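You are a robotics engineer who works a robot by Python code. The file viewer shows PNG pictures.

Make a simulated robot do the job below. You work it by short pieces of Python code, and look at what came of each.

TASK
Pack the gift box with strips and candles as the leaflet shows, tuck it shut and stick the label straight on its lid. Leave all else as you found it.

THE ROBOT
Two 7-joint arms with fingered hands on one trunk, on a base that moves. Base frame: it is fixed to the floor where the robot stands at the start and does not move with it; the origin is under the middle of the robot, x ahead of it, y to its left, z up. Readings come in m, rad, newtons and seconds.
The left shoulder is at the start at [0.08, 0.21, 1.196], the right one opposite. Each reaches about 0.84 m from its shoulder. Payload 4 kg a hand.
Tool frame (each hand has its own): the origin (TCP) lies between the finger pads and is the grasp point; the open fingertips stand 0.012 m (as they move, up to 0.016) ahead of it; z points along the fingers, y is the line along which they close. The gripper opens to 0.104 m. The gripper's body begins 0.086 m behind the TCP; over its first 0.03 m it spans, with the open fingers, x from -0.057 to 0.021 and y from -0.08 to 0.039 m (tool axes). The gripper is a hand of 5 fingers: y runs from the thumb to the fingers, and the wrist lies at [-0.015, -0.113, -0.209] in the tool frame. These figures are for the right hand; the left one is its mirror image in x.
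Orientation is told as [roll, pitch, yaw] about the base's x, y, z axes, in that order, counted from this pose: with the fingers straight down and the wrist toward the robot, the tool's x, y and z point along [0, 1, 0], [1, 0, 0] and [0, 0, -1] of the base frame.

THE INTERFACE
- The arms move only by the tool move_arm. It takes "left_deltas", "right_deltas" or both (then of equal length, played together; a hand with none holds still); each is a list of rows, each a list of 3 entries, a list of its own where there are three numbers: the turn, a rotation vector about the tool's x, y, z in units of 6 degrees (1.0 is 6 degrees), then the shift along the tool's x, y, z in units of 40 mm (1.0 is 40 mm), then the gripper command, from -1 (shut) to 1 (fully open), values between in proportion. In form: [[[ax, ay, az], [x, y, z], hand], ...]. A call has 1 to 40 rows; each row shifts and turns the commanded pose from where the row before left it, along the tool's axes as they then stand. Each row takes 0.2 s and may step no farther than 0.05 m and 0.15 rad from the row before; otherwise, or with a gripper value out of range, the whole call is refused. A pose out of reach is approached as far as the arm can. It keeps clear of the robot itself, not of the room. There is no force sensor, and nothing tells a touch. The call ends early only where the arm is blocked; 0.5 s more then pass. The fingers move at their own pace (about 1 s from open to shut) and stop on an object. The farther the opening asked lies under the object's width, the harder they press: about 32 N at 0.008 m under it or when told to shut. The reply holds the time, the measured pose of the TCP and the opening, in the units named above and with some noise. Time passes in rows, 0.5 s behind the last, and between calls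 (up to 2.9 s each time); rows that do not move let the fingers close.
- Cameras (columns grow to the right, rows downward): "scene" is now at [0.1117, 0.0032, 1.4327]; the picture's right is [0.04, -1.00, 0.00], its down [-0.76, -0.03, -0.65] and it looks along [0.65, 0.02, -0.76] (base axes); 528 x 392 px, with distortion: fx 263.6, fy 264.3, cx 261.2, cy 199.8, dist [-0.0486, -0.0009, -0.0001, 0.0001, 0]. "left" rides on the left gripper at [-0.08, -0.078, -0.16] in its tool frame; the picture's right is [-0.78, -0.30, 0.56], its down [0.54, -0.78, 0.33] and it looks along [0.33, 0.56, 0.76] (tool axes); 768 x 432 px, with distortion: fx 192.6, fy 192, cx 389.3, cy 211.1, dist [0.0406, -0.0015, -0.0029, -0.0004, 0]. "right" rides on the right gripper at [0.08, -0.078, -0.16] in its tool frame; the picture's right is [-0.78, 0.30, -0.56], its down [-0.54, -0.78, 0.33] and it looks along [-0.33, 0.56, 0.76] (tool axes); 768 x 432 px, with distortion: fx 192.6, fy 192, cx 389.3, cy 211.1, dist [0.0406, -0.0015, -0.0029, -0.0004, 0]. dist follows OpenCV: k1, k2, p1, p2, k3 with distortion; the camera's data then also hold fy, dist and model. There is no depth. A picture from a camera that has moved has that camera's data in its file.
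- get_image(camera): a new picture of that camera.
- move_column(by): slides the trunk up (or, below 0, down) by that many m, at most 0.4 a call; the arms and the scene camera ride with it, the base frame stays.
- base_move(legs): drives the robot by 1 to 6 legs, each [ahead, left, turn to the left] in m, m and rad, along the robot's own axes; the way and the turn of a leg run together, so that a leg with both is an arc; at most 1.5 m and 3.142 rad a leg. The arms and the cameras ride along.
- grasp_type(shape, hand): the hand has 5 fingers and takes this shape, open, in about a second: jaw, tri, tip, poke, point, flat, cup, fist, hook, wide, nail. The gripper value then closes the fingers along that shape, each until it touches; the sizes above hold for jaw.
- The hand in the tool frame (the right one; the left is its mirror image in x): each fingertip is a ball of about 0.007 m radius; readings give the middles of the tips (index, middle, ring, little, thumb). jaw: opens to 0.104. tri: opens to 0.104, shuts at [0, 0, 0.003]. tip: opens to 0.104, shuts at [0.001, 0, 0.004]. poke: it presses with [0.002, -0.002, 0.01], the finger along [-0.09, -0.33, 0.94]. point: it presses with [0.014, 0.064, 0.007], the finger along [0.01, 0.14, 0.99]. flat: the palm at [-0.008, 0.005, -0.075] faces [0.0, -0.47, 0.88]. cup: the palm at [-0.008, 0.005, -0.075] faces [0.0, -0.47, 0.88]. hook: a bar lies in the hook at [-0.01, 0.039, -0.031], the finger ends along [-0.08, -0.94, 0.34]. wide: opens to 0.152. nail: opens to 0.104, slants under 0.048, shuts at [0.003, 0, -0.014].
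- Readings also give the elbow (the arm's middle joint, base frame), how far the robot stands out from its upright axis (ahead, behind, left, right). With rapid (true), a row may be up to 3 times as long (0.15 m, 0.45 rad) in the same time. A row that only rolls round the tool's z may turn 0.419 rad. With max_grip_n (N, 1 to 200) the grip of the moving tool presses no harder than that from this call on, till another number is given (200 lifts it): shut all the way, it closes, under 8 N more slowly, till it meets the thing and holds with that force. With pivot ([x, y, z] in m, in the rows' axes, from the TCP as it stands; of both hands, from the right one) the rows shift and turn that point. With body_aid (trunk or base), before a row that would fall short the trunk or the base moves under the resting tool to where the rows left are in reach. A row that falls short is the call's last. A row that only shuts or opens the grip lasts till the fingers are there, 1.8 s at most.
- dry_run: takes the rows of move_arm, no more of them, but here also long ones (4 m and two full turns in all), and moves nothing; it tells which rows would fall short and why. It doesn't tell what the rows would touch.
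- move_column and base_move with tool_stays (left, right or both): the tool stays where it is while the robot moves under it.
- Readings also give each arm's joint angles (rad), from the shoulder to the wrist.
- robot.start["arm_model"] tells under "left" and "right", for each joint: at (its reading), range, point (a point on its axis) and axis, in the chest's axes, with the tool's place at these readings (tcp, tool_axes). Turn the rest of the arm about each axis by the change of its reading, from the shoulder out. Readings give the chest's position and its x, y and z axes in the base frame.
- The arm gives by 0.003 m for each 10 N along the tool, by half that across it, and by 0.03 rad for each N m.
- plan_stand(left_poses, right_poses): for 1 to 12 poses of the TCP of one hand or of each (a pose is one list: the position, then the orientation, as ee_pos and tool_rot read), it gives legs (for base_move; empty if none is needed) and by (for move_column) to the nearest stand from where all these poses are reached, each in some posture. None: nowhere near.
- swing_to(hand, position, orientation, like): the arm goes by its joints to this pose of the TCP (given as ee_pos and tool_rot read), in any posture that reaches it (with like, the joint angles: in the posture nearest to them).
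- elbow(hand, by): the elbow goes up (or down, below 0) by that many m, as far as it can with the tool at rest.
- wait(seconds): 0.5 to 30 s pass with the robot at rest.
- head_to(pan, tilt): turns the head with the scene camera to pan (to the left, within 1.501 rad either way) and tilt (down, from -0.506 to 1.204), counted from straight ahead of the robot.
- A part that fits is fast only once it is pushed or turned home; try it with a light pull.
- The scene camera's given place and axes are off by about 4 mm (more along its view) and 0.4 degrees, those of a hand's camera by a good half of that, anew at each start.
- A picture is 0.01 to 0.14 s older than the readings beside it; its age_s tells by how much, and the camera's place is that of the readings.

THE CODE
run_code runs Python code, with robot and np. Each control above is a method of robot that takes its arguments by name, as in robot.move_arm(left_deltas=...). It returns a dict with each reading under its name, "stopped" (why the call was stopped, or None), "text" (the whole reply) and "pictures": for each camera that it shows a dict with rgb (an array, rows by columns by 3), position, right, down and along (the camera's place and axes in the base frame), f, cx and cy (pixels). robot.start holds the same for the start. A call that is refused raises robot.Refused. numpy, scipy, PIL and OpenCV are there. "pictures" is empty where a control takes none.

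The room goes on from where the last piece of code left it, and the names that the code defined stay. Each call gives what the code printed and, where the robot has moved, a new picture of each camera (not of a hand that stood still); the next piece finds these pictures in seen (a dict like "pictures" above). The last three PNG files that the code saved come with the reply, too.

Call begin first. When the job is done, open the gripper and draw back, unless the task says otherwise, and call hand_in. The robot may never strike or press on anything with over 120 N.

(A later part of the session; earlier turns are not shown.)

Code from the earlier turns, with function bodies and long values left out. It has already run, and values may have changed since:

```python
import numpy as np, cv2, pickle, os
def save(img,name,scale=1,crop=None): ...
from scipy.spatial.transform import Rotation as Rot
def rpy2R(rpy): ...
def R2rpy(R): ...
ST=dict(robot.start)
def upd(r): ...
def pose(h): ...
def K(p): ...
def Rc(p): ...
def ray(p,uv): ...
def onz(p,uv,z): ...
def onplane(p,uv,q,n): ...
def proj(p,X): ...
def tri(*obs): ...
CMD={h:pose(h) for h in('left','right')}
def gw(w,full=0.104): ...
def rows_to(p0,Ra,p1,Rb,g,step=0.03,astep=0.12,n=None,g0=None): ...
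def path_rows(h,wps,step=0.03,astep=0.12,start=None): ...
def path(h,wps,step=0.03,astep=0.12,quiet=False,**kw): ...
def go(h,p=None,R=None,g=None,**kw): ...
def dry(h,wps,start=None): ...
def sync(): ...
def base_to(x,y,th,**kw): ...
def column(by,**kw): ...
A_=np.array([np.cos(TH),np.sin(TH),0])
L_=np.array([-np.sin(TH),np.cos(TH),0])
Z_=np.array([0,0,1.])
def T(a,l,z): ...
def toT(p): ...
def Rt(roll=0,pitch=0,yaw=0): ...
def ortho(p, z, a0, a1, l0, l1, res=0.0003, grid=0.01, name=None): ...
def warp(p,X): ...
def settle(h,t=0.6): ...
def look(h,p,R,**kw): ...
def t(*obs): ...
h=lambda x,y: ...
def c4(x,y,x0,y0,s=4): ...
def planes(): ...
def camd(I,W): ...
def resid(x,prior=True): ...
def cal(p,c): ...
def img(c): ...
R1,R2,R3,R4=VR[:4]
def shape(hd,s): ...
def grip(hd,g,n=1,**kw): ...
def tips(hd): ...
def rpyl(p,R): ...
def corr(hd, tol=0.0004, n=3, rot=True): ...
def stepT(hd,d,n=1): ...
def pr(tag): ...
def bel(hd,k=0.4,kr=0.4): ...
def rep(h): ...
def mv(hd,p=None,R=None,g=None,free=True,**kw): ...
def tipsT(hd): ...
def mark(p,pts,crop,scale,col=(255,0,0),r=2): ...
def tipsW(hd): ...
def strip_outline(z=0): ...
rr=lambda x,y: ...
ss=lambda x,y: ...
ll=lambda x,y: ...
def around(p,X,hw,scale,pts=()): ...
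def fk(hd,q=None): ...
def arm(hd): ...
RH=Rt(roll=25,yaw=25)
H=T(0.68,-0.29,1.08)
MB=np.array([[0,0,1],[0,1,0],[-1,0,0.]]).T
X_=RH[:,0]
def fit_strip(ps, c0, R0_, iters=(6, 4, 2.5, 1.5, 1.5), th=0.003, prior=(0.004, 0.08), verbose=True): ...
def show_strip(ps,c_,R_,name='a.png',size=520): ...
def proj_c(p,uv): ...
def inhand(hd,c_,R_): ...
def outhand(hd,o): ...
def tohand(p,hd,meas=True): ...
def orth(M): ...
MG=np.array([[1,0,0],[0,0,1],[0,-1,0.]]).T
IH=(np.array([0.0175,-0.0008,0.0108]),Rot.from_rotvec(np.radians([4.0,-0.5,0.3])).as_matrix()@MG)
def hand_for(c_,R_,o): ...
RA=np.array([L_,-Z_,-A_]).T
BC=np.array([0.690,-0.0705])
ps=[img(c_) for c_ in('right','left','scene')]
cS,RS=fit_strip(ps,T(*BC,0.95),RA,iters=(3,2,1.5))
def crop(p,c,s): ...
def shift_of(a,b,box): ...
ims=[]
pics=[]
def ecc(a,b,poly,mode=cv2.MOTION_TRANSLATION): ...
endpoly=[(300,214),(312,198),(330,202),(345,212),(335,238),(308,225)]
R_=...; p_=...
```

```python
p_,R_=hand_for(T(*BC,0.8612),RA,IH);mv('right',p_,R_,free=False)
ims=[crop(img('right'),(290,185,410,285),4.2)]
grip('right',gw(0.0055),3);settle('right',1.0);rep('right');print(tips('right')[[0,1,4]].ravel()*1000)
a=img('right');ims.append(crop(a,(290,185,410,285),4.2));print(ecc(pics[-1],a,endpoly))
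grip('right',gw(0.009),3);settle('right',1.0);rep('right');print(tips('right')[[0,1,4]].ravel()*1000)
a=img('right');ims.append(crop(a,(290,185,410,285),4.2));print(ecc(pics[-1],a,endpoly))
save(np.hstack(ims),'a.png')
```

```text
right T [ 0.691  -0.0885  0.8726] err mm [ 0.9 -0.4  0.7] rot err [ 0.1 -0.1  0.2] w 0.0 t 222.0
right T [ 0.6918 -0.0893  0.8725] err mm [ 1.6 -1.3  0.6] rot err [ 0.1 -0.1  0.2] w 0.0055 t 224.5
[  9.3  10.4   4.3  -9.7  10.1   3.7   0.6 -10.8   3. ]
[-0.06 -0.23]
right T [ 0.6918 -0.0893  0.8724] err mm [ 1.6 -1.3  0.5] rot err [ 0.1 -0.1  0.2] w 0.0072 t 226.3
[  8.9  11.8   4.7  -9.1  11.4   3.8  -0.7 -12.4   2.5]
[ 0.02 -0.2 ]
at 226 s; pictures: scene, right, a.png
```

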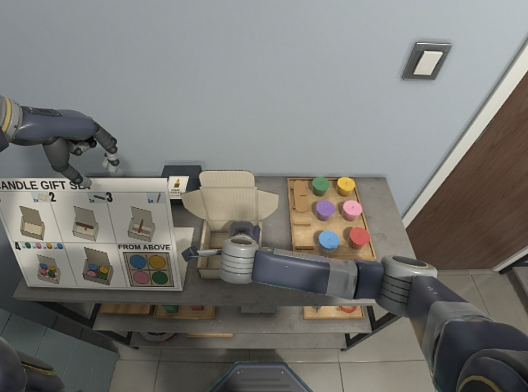

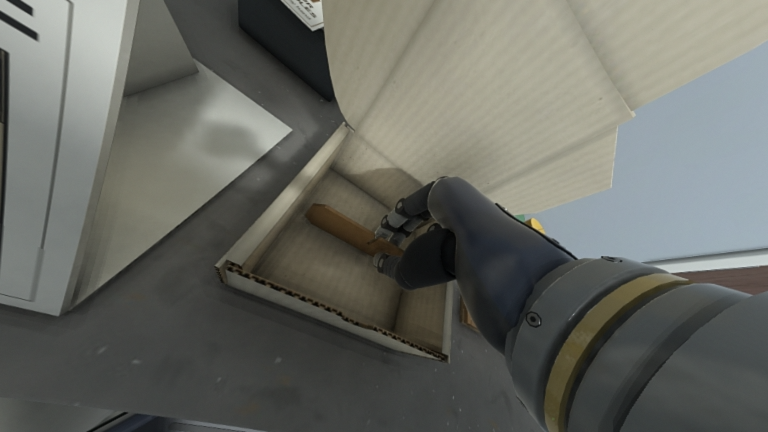

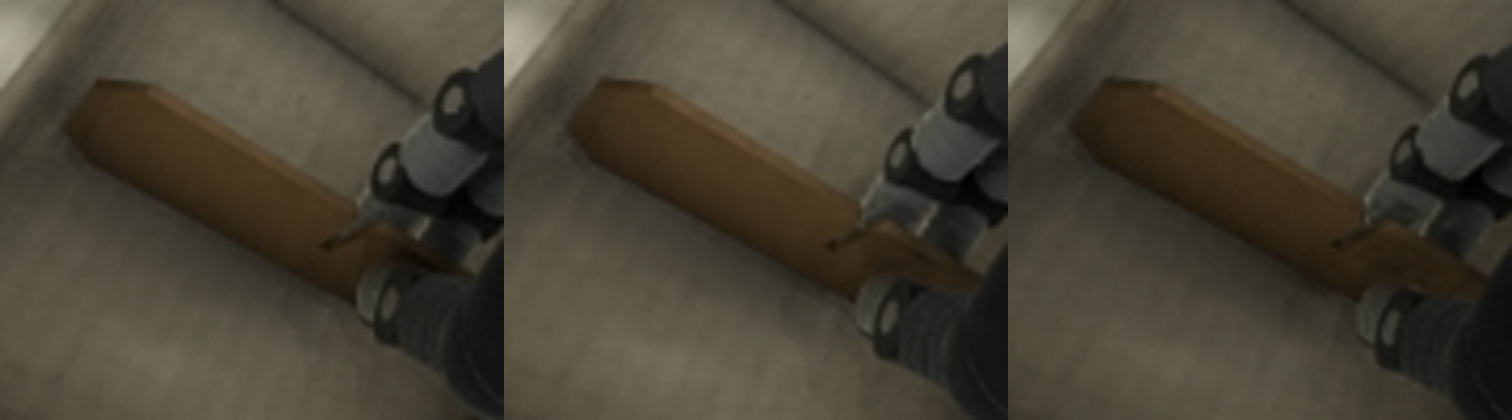

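```python
grip('right',gw(0.028),3)
p_,R_=CMD['right'];mv('right',p_+Z_*0.045,step=0.008)
VA=[img('right')]
mv('right',T(0.66,-0.13,0.99),Rt(yaw=20),step=0.015);VA.append(img('right'))
mv('right',T(0.66,-0.24,1.0),Rt(yaw=60));VA+=[img('right'),img('left'),img('scene')]
cA,RA_=fit_strip(VA,T(*BC,0.862),RA,iters=(3,2,1.5));print(toT(cA));show_strip(VA[:3],cA,RA_);show_strip(VA[3:],cA,RA_,'b.png')
```

```text
right T [ 0.6901 -0.0875  0.9173] err mm [-0.   0.5  0.4] rot err [ 0.1 -0.1  0.2] w 0.0262 t 229.8
right T [ 0.6601 -0.1312  0.9901] err mm [ 0.1 -1.2  0.1] rot err [-0.1  0.3 -0.3] w 0.0262 t 232.0
right T [ 0.6611 -0.2402  0.9992] err mm [ 1.1 -0.2 -0.8] rot err [ 0.   0.1 -0. ] w 0.0262 t 234.2
n [122, 164, 138, 164, 151] med px 0.21713727806058014 shift [-1.2  1.8 -1. ] rot [ 0.6 -1.8 -1.6]
[ 0.691  -0.0717  0.8602]
at 234 s; pictures: scene, right, a.png, b.png
```

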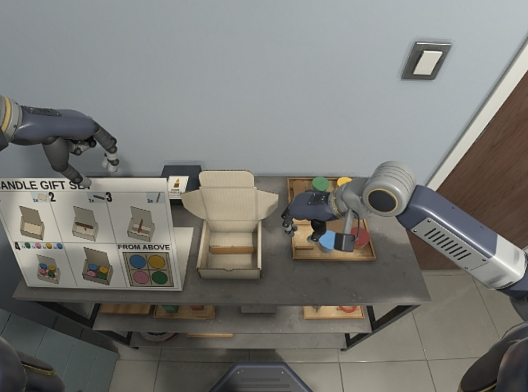

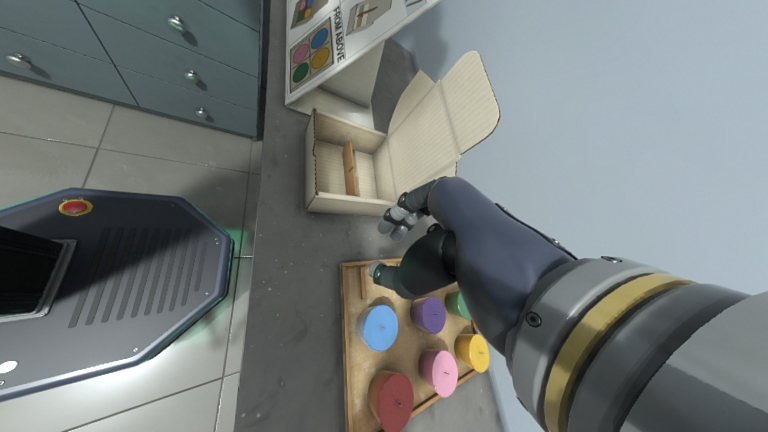

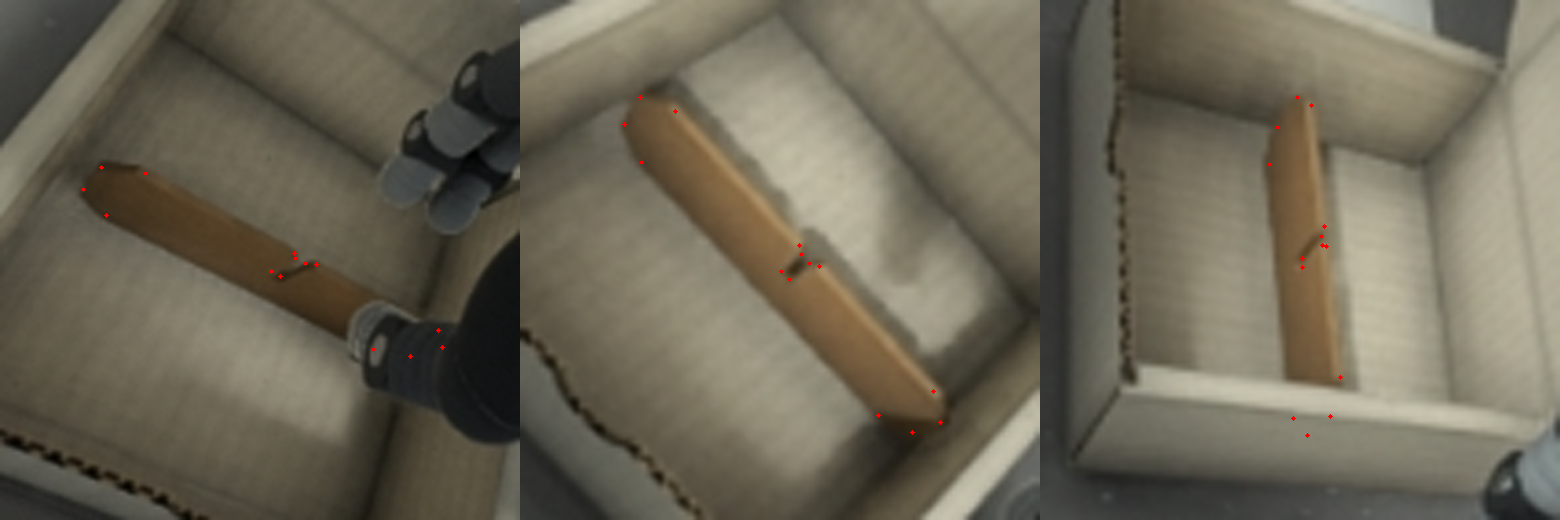

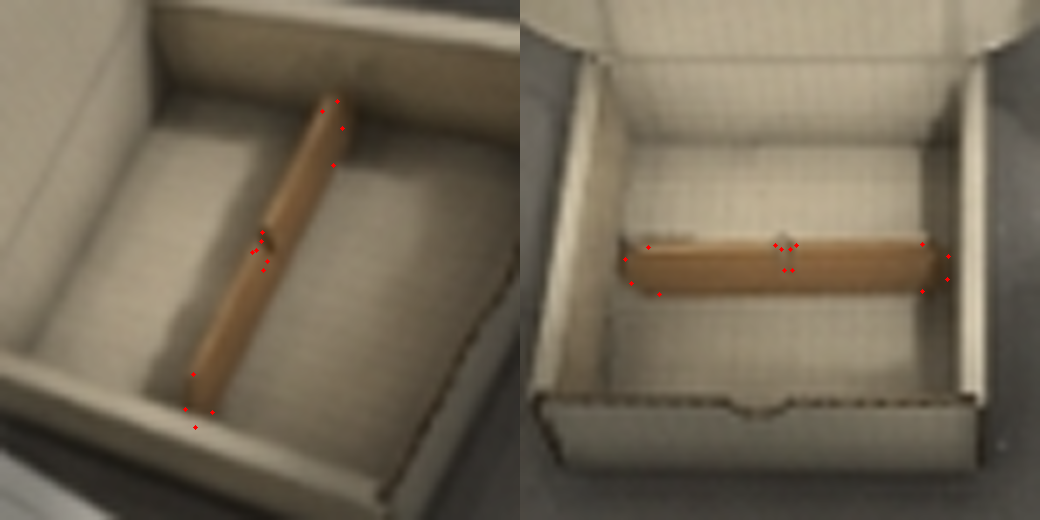

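```python
mv('right',T(0.78,-0.32,1.0),Rt(yaw=90),gw(0.044));V1=img('right')
mv('right',T(0.885,-0.28,0.94),Rt(yaw=90));V2=img('right');arm('right')
s_=img('scene')
save(np.hstack([ortho(p,0.856,0.79,0.98,-0.38,-0.22,res=0.0003) for p in(R2,V1,V2)]),'a.png')
save(np.hstack([ortho(p,0.892,0.66,0.98,-0.47,-0.29,res=0.00045) for p in(R2,R3,V1,V2)]),'b.png')
```

```text
right T [ 0.7818 -0.3221  1.0019] err mm [ 1.8 -2.1  1.9] rot err [ 0.1  0.2 -0.1] w 0.0417 t 236.2
right T [ 0.8862 -0.2796  0.9395] err mm [ 1.2  0.4 -0.5] rot err [ 0.1  0.2 -0.1] w 0.0417 t 238.2
right q [0.18, 1.295, -1.197, 0.246, 1.803, -1.395, -1.635] elbow [ 0.604 -0.428  1.197] j6 [ 0.899 -0.394  1.152] j7 [ 0.899 -0.352  1.096]
at 238 s; pictures: scene, right, a.png, b.png
```

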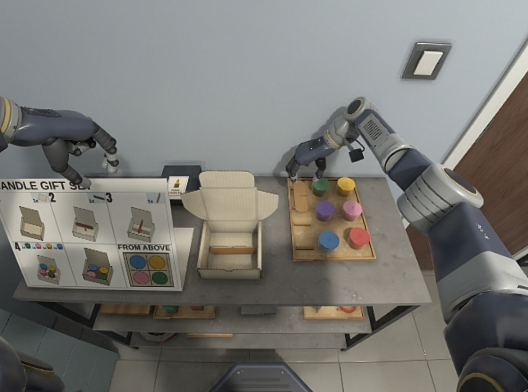

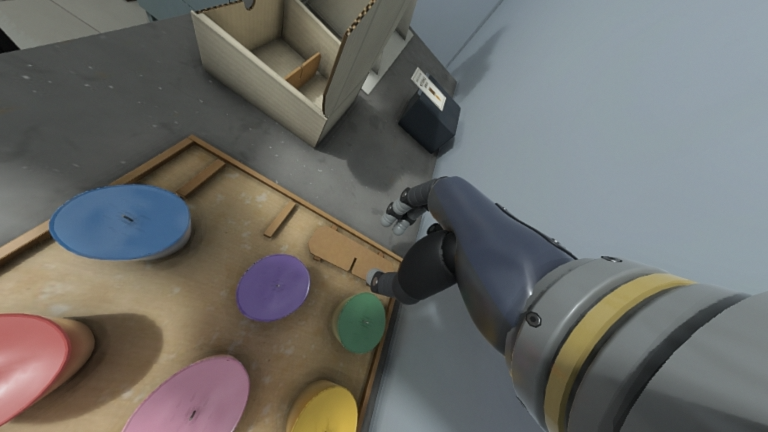

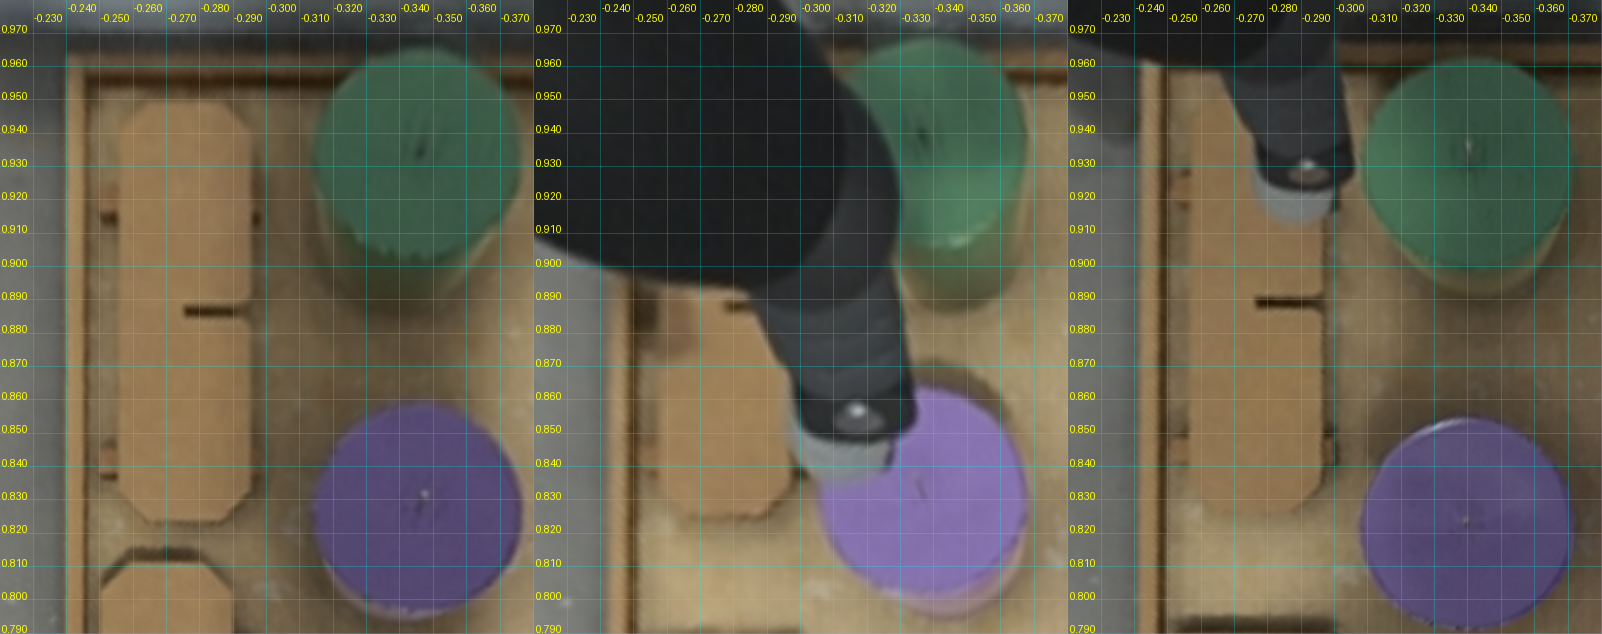

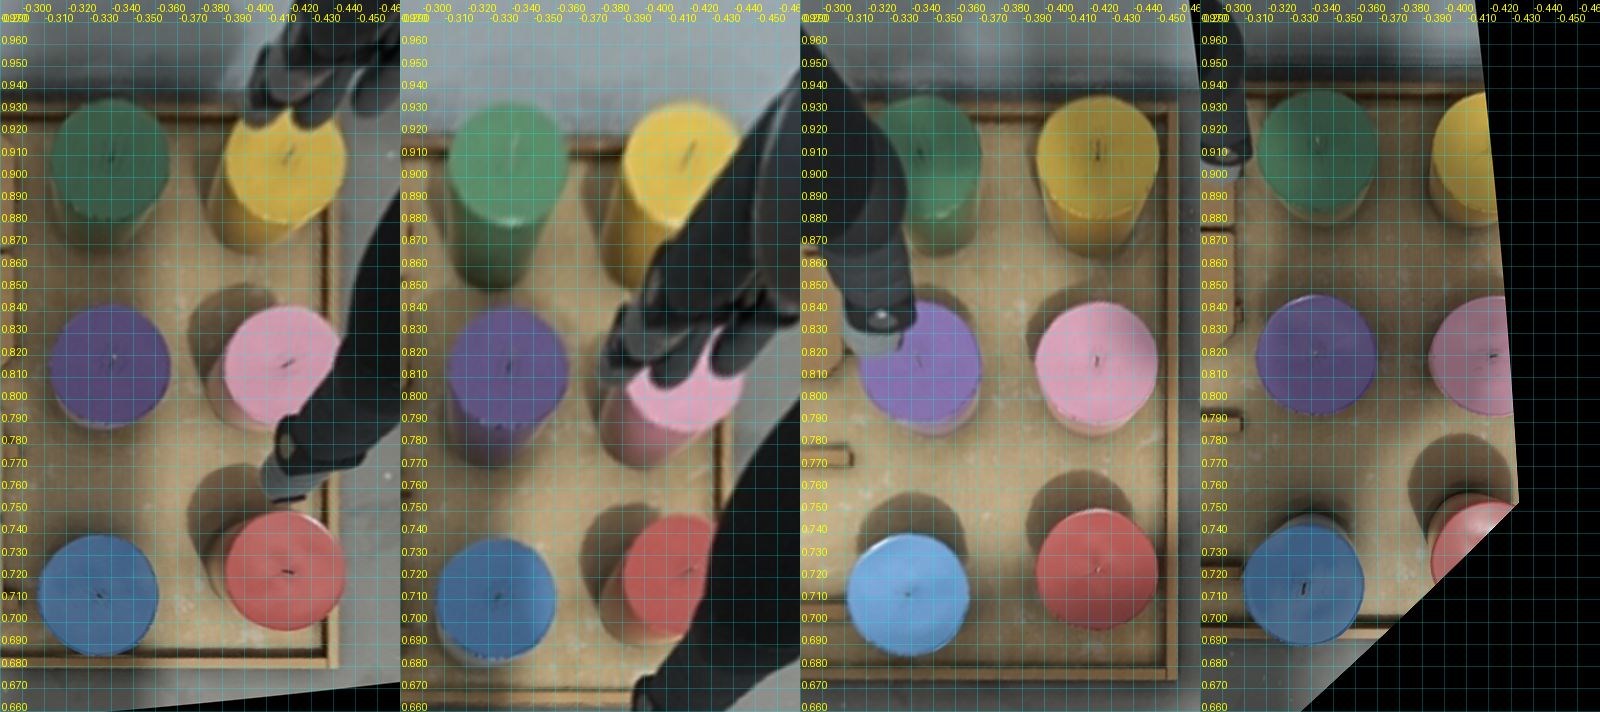

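```python
keep=dict(CMD);r=upd(robot.move_column(by=-0.05,tool_stays='both'));print(ST['chest position']);sync();rep('right')
mv('right',T(0.876,-0.2785,0.90),Rt(yaw=90))
mv('right',T(0.876,-0.2785,0.872),step=0.01)
mv('right',T(0.876,-0.2785,0.866),step=0.006)
a=img('right');save(mark(a,tipsW('right')[[0,1,4]],(290,170,470,350),4),'a.png');print(tipsT('right')[[0,1,4]]);arm('right')
save(ortho(a,0.856,0.79,0.98,-0.38,-0.22,res=0.0003),'b.png')
```

```text
[0.2729, -0.0904, 1.2356]
right T [ 0.8853 -0.2805  0.9416] err mm [0. 0. 0.] rot err [0. 0. 0.] w 0.0417 t 239.6
right T [ 0.8764 -0.2758  0.8981] err mm [ 0.4  2.7 -1.9] rot err [-0.1 -0.3 -0.1] w 0.0417 t 240.8
right T [ 0.8759 -0.2783  0.8727] err mm [-0.1  0.2  0.7] rot err [-0.  -0.2 -0. ] w 0.0417 t 242.5
right T [ 0.8761 -0.2791  0.8659] err mm [ 0.1 -0.6 -0.1] rot err [ 0.  -0.1 -0.1] w 0.0417 t 244.4
[[ 0.8657 -0.2498  0.8616]
 [ 0.8852 -0.2497  0.8618]
 [ 0.8758 -0.3087  0.8628]]
right q [0.225, 1.234, -1.223, 0.333, 1.799, -1.339, -1.625] elbow [ 0.594 -0.438  1.13 ] j6 [ 0.886 -0.392  1.076] j7 [ 0.887 -0.35   1.02 ]
at 244 s; pictures: scene, right, a.png, b.png
```

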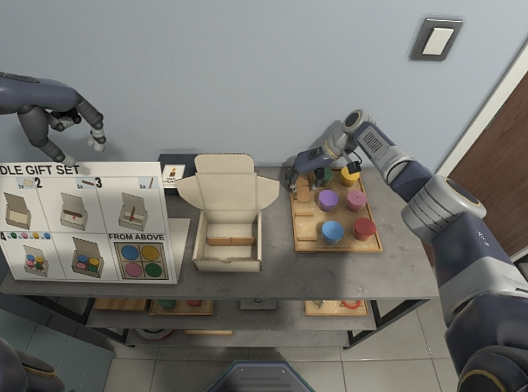

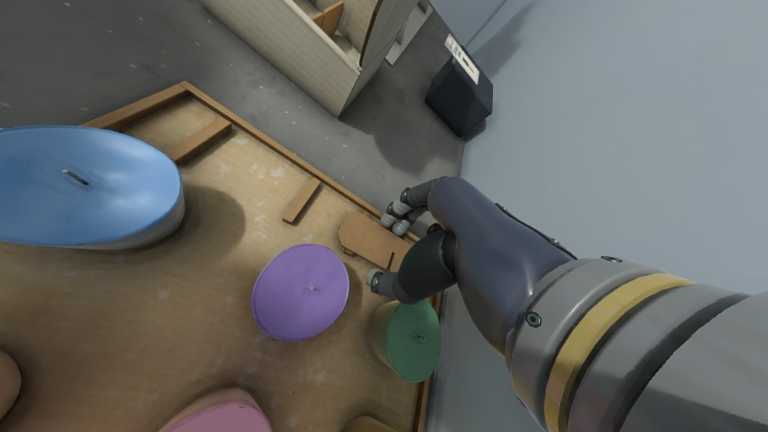

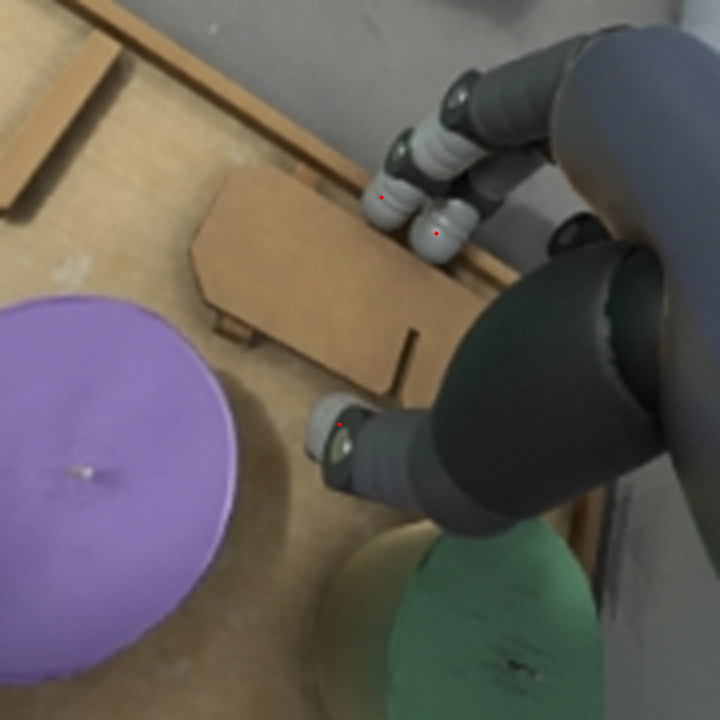

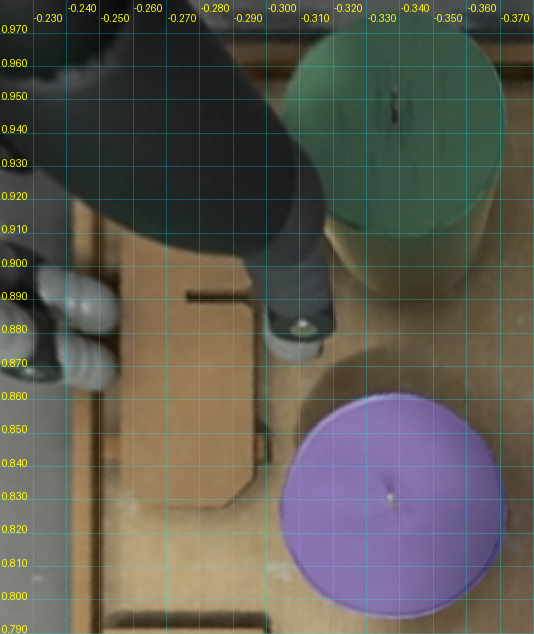

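```python
mv('right',T(0.879,-0.2785,0.8635),free=False)
mv('right',T(0.879,-0.2815,0.862),step=0.0015,free=False);print(tipsT('right')[[0,1,4]])
mv('right',T(0.879,-0.284,0.8595),step=0.0015,free=False);print(tipsT('right')[[0,1,4]])
grip('right',gw(0.030),2,max_grip_n=6);rep('right');print(tipsT('right')[[0,1,4]])
a=img('right');A1=mark(a,tipsW('right')[[0,1,4]],(270,150,470,350),4)
mv('right',T(0.877,-0.281,0.885),step=0.005);print(tips('right')[[0,1,4]])
b=img('right');A2=mark(b,tipsW('right')[[0,1,4]],(270,150,470,350),4)
save(np.hstack([A1,A2]),'a.png')
```

```text
right T [ 0.879  -0.278   0.8631] err mm [-0.   0.5 -0.4] rot err [ 0. -0. -0.] w 0.0417 t 245.5
right T [ 0.8792 -0.2818  0.8616] err mm [ 0.2 -0.3 -0.4] rot err [ 0. -0. -0.] w 0.0417 t 246.9
[[ 0.8688 -0.2524  0.8573]
 [ 0.8883 -0.2524  0.8575]
 [ 0.8789 -0.3114  0.8585]]
right T [ 0.8784 -0.2851  0.8594] err mm [-0.6 -1.1 -0.1] rot err [ 0. -0. -0.] w 0.0417 t 248.3
[[ 0.8681 -0.2558  0.8551]
 [ 0.8876 -0.2557  0.8553]
 [ 0.8782 -0.3147  0.8563]]
right T [ 0.8784 -0.2851  0.8595] err mm [-0.6 -1.1  0. ] rot err [ 0. -0. -0.] w 0.0338 t 249.6
[[ 0.8694 -0.2619  0.8559]
 [ 0.8864 -0.2598  0.8556]
 [ 0.8781 -0.3131  0.856 ]]
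right T [ 0.8774 -0.2804  0.8867] err mm [0.4 0.6 1.7] rot err [-0.  0. -0.] w 0.034 t 251.8
[[ 0.0091  0.0232  0.0036]
 [-0.0079  0.0253  0.0039]
 [ 0.0012 -0.0264  0.0023]]
at 252 s; pictures: scene, right, a.png
```

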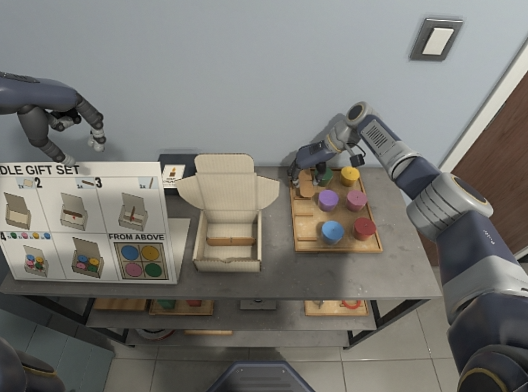

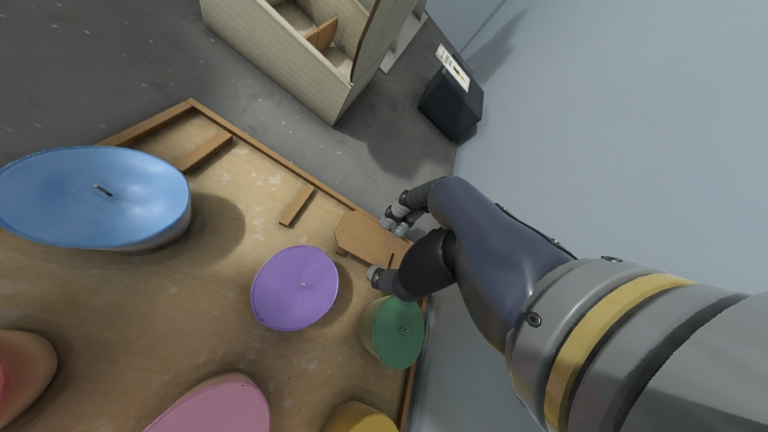

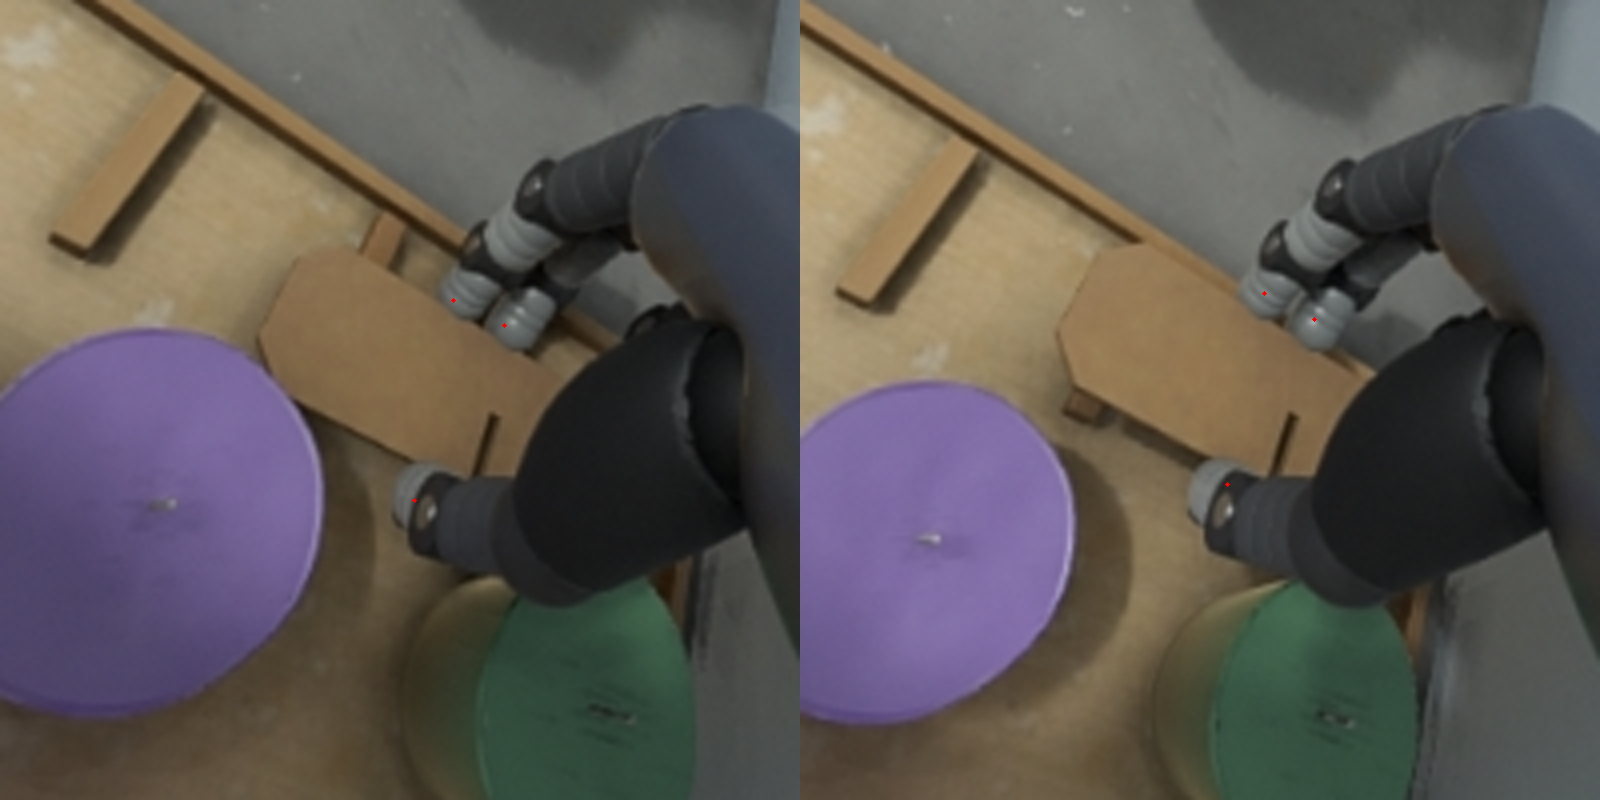

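```python
mv('right',T(0.86,-0.285,0.96),step=0.015)
mv('right',T(0.76,-0.30,1.0),Rt(yaw=70),step=0.02)
column(0.05);rep('left')
MC=np.array([[0,-1,0],[0,0,1],[-1,0,0.]]).T;print(np.linalg.det(MC))
for ang in(-90,-70):
    RHB=RH@Rot.from_euler('x',ang,degrees=True).as_matrix()
    print(ang);dry('right',[(H,RH),(H,RHB)])
    dry('left',[(T(0.60,-0.03,1.22),Rt(roll=-35,yaw=0)),(H+X_*0.13,RHB@MC),(H+X_*0.04,None),(None,RH@MB)])
```

```text
right T [ 0.8592 -0.2842  0.96  ] err mm [-0.8  0.8  0. ] rot err [0.1 0.  0. ] w 0.0346 t 254.0
right T [ 0.7578 -0.2994  1.0002] err mm [-2.2  0.6  0.2] rot err [-0.2  0.   0.2] w 0.0348 t 256.1
[0.2734, -0.091, 1.2825]
left T [0.6614 0.1293 1.2501] err mm [0. 0. 0.] rot err [0. 0. 0.] w 0.0287 t 257.3
1.0
-90
17 every row is in reach
right fingertips at the last pose, as now bent (base frame): [[0.731, -0.135, 1.106], [0.741, -0.148, 1.099], [0.687, -0.192, 1.065], [0.69, -0.202, 1.059], [0.722, -0.124, 1.057]]
14 left hand would fall short: row 9, 10, 11 (row 9: the arm would meet the robot's body; short by 0.035 m and 0.14 rad; another posture of the arm reaches the last pose; with body_aid the robot looks for a place from which the rows are in reach)
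left fingertips at the last pose, as now bent (base frame): [[0.726, -0.099, 1.103], [0.721, -0.093, 1.087], [0.661, -0.062, 1.097], [0.654, -0.054, 1.09], [0.687, -0.122, 1.095]]
-70
15 every row is in reach
right fingertips at the last pose, as now bent (base frame): [[0.737, -0.129, 1.103], [0.747, -0.142, 1.097], [0.694, -0.198, 1.086], [0.698, -0.209, 1.081], [0.715, -0.13, 1.058]]
17 every row is in reach
left fingertips at the last pose, as now bent (base frame): [[0.725, -0.099, 1.103], [0.721, -0.093, 1.087], [0.661, -0.062, 1.097], [0.654, -0.054, 1.09], [0.687, -0.122, 1.095]]
at 257 s; pictures: scene, right, left
```

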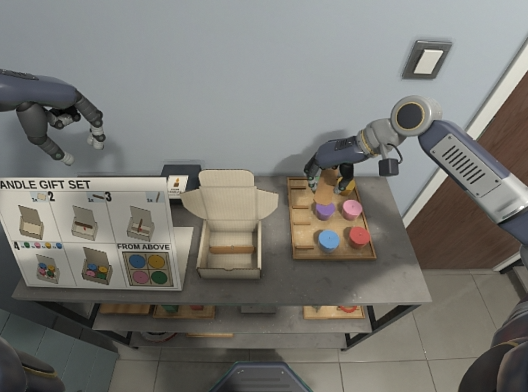

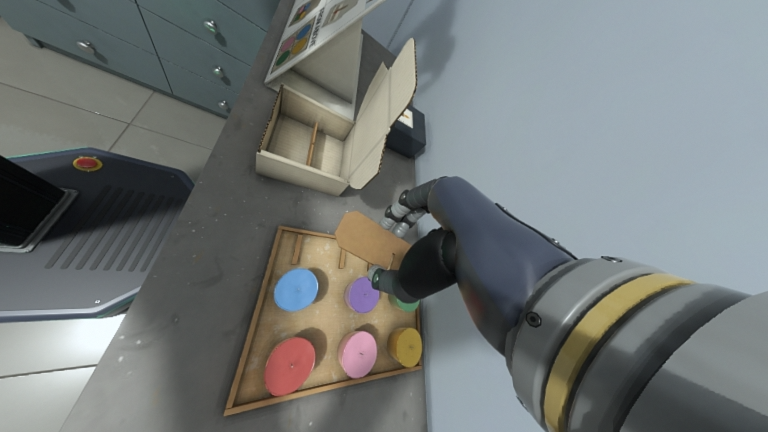

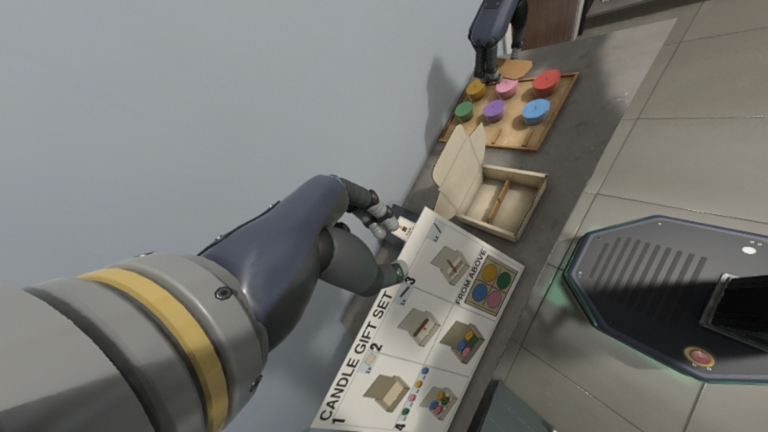

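```python
RHB=RH@Rot.from_euler('x',-70,degrees=True).as_matrix()
path('right',[(H,RH),(H,RHB)],step=0.02,astep=0.08);settle('right');bel('right');arm('right')
path('left',[(T(0.60,-0.03,1.22),Rt(roll=-35,yaw=0),gw(0.026)),(H+X_*0.12,RHB@MC)],astep=0.1);settle('left');bel('left');arm('left')
ps=[img(c_) for c_ in('right','left','scene')]
p_,R_=pose('right')
cS,RS=fit_strip(ps,p_+R_@np.array([-0.012,0,0.004]),R_,iters=(4,3,2,1.5))
print(R_.T@(cS-p_));show_strip(ps,cS,RS)
```

```text
right T [ 0.6798 -0.2893  1.0795] err mm [-0.2  0.7 -0.5] rot err [-0.2  0.2  0. ] w 0.035 t 264.6
right q [1.3, -0.672, -0.557, 2.032, 1.581, -1.166, -1.377] elbow [ 0.26  -0.168  1.062] j6 [ 0.464 -0.388  1.044] j7 [ 0.529 -0.368  1.062]
left T [ 0.6323 -0.1905  1.1307] err mm [-1.8  1.  -0. ] rot err [-0.1 -0.3 -0.3] w 0.0269 t 269.4
left q [0.435, 0.972, -1.58, 2.354, 0.105, -1.651, 2.709] elbow [0.54  0.184 1.115] j6 [ 0.453 -0.075  1.241] j7 [ 0.508 -0.099  1.205]
n [92, 126, 130] med px 0.275489548036883 shift [ 1.8 -4.1  1. ] rot [ 0.9  2.4 -0.7]
[-0.0102 -0.0041  0.005 ]
at 270 s; pictures: scene, right, left, a.png
```

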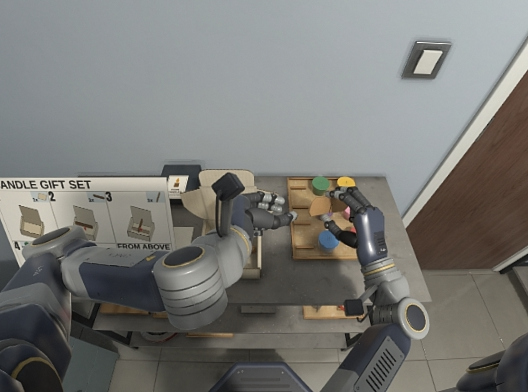

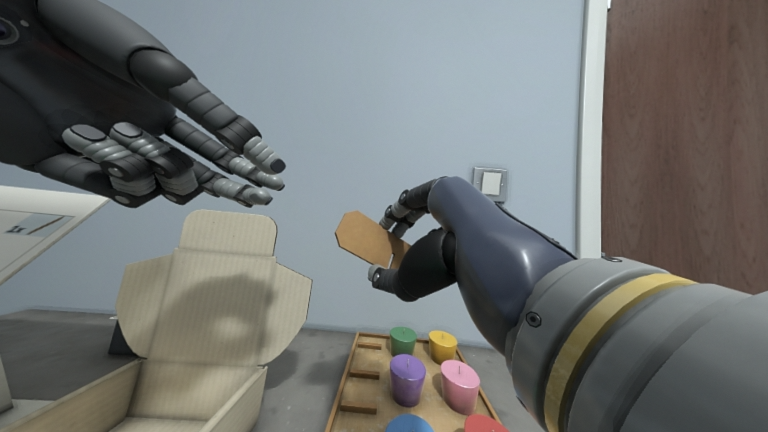

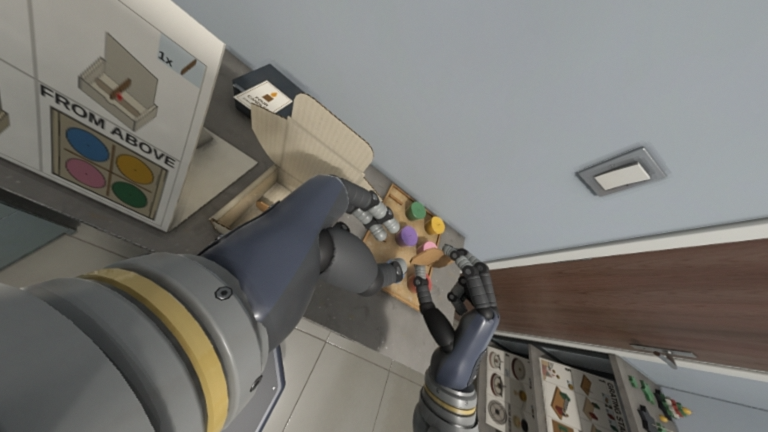

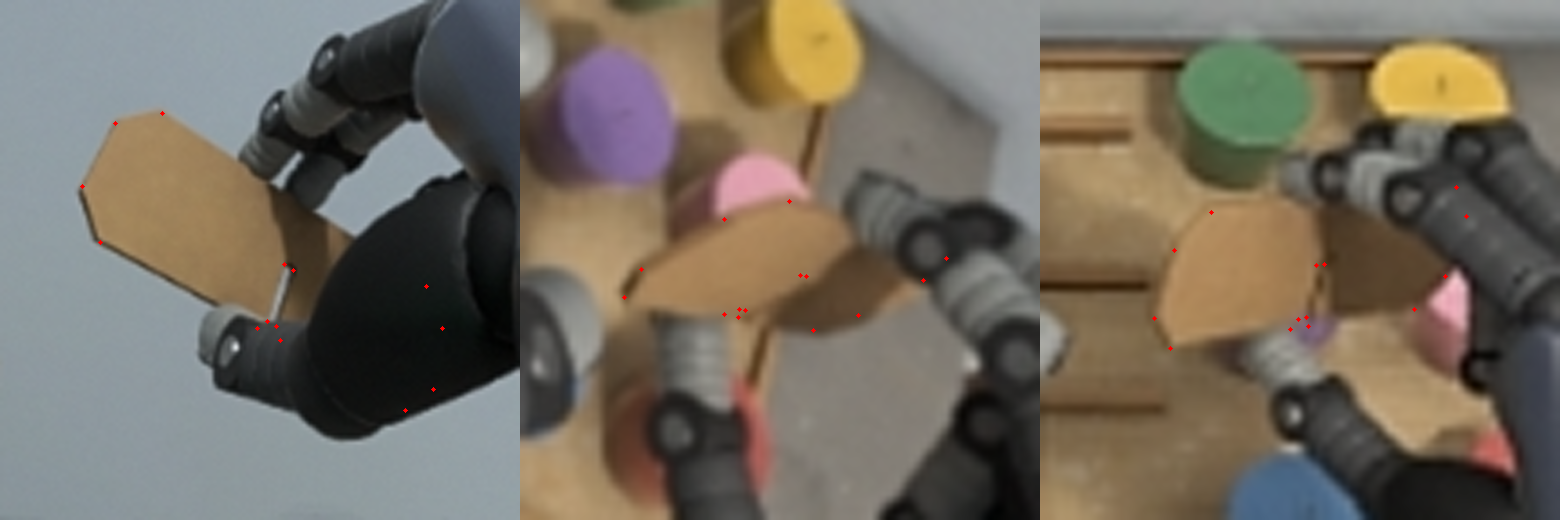

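```python
RS=orth(RS*0.6+pose('right')[1]*0.4);cS=cS+RS[:,1]*0.0015
pL=cS+RS[:,0]*0.052
mv('left',pL+RS[:,0]*0.03,RS@MC,gw(0.024),step=0.02)
mv('left',pL,RS@MC,step=0.01);arm('left')
ps=[img(c_) for c_ in('right','left','scene')]
cS,RS=fit_strip(ps,cS,RS,iters=(3,2,1.5));show_strip(ps,cS,RS)
print('left tips in strip frame',((tipsW('left')-cS)@RS*1000).round(1)[[0,1,4]])
```

```text
left T [ 0.6525 -0.229   1.1058] err mm [-1.2  0.3 -1.3] rot err [ 0.1 -0.2 -0.1] w 0.0254 t 271.6
left T [ 0.6671 -0.2525  1.0943] err mm [ 1.1  1.1 -0.1] rot err [ 0.1 -0.2 -0.1] w 0.0254 t 273.3
left q [0.201, 0.792, -1.47, 2.072, -0.087, -1.569, 2.639] elbow [0.528 0.123 1.071] j6 [ 0.484 -0.144  1.203] j7 [ 0.539 -0.166  1.167]
n [73, 113, 101] med px 0.28769302936958036 shift [ 0.4 -1.3 -1.2] rot [ 1.1 -1.9 -1.3]
left tips in strip frame [[ 49.3  12.2  20.1]
 [ 49.1  -6.7  20. ]
 [ 49.3   1.8 -18.1]]
at 273 s; pictures: scene, left, a.png
```

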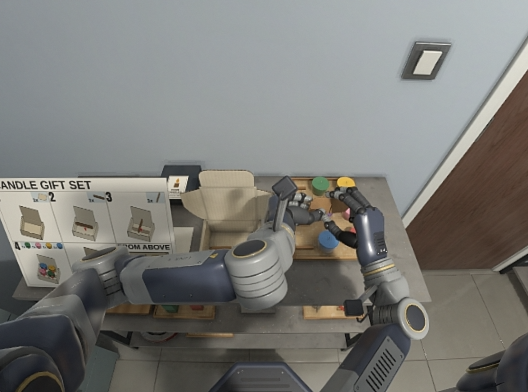

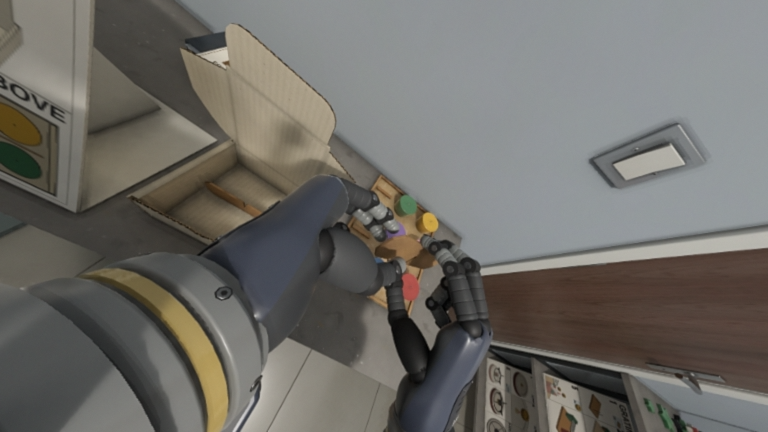

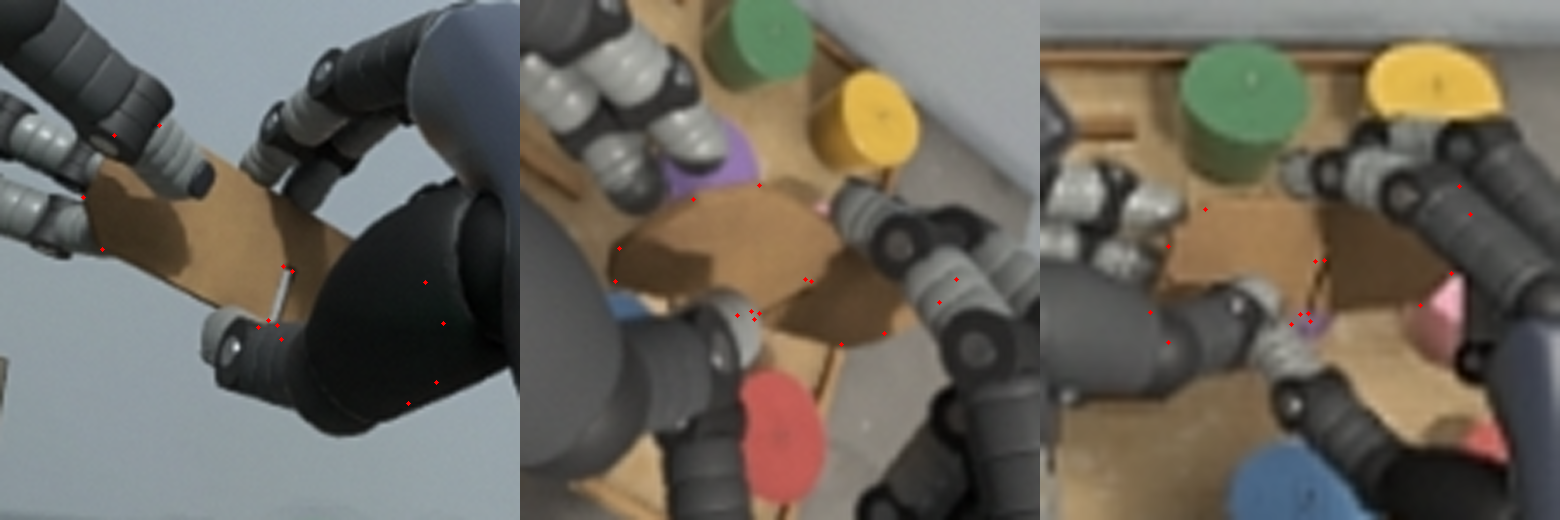

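```python
mv('left',CMD['left'][0]-RS[:,1]*0.0015-RS[:,2]*0.0006-RS[:,0]*0.002,None,gw(0.010))
grip('left',-1,3,max_grip_n=12);rep('left');tp=tips('left');print(tp[[0,1,4]])
if tp[0,1]-tp[4,1]>0.009:
    grip('right',gw(0.058),2)
    mv('right',CMD['right'][0]-RHB[:,2]*0.06-RHB[:,0]*0.02,step=0.015)
    print(tips('left')[[0,1,4]])
    ps=[img(c_) for c_ in('right','left','scene')]
    cS,RS=fit_strip(ps,cS,RS,iters=(4,3,2,1.5));show_strip(ps,cS,RS);IH=inhand('left',cS,RS)
```

```text
left T [ 0.6667 -0.2554  1.0923] err mm [ 0.7 -0.5 -0.2] rot err [ 0.1 -0.1 -0. ] w 0.0122 t 274.6
left T [ 0.667  -0.2554  1.0923] err mm [ 0.7 -0.4 -0.1] rot err [ 0.1 -0.1 -0. ] w 0.0005 t 275.9
[[-0.0078  0.0062  0.0038]
 [ 0.0084  0.0059  0.0029]
 [ 0.0002 -0.0063  0.0022]]
right T [ 0.6401 -0.3374  1.0892] err mm [-0.   0.3 -0.7] rot err [-0.1 -0.3  0.1] w 0.059 t 279.7
[[-0.0091  0.0044  0.0039]
 [ 0.0084  0.0059  0.0029]
 [-0.0001 -0.0084  0.0018]]
n [127, 132, 144] med px 0.2475608728730695 shift [-0.1  0.9 -2.3] rot [-2.  -0.6  0.9]
in hand [-0.9474 -3.5635 49.3882] 
 [[ 0.008 -1.    -0.014]
 [ 0.044 -0.013  0.999]
 [-0.999 -0.009  0.044]]
at 280 s; pictures: scene, right, left, a.png
```

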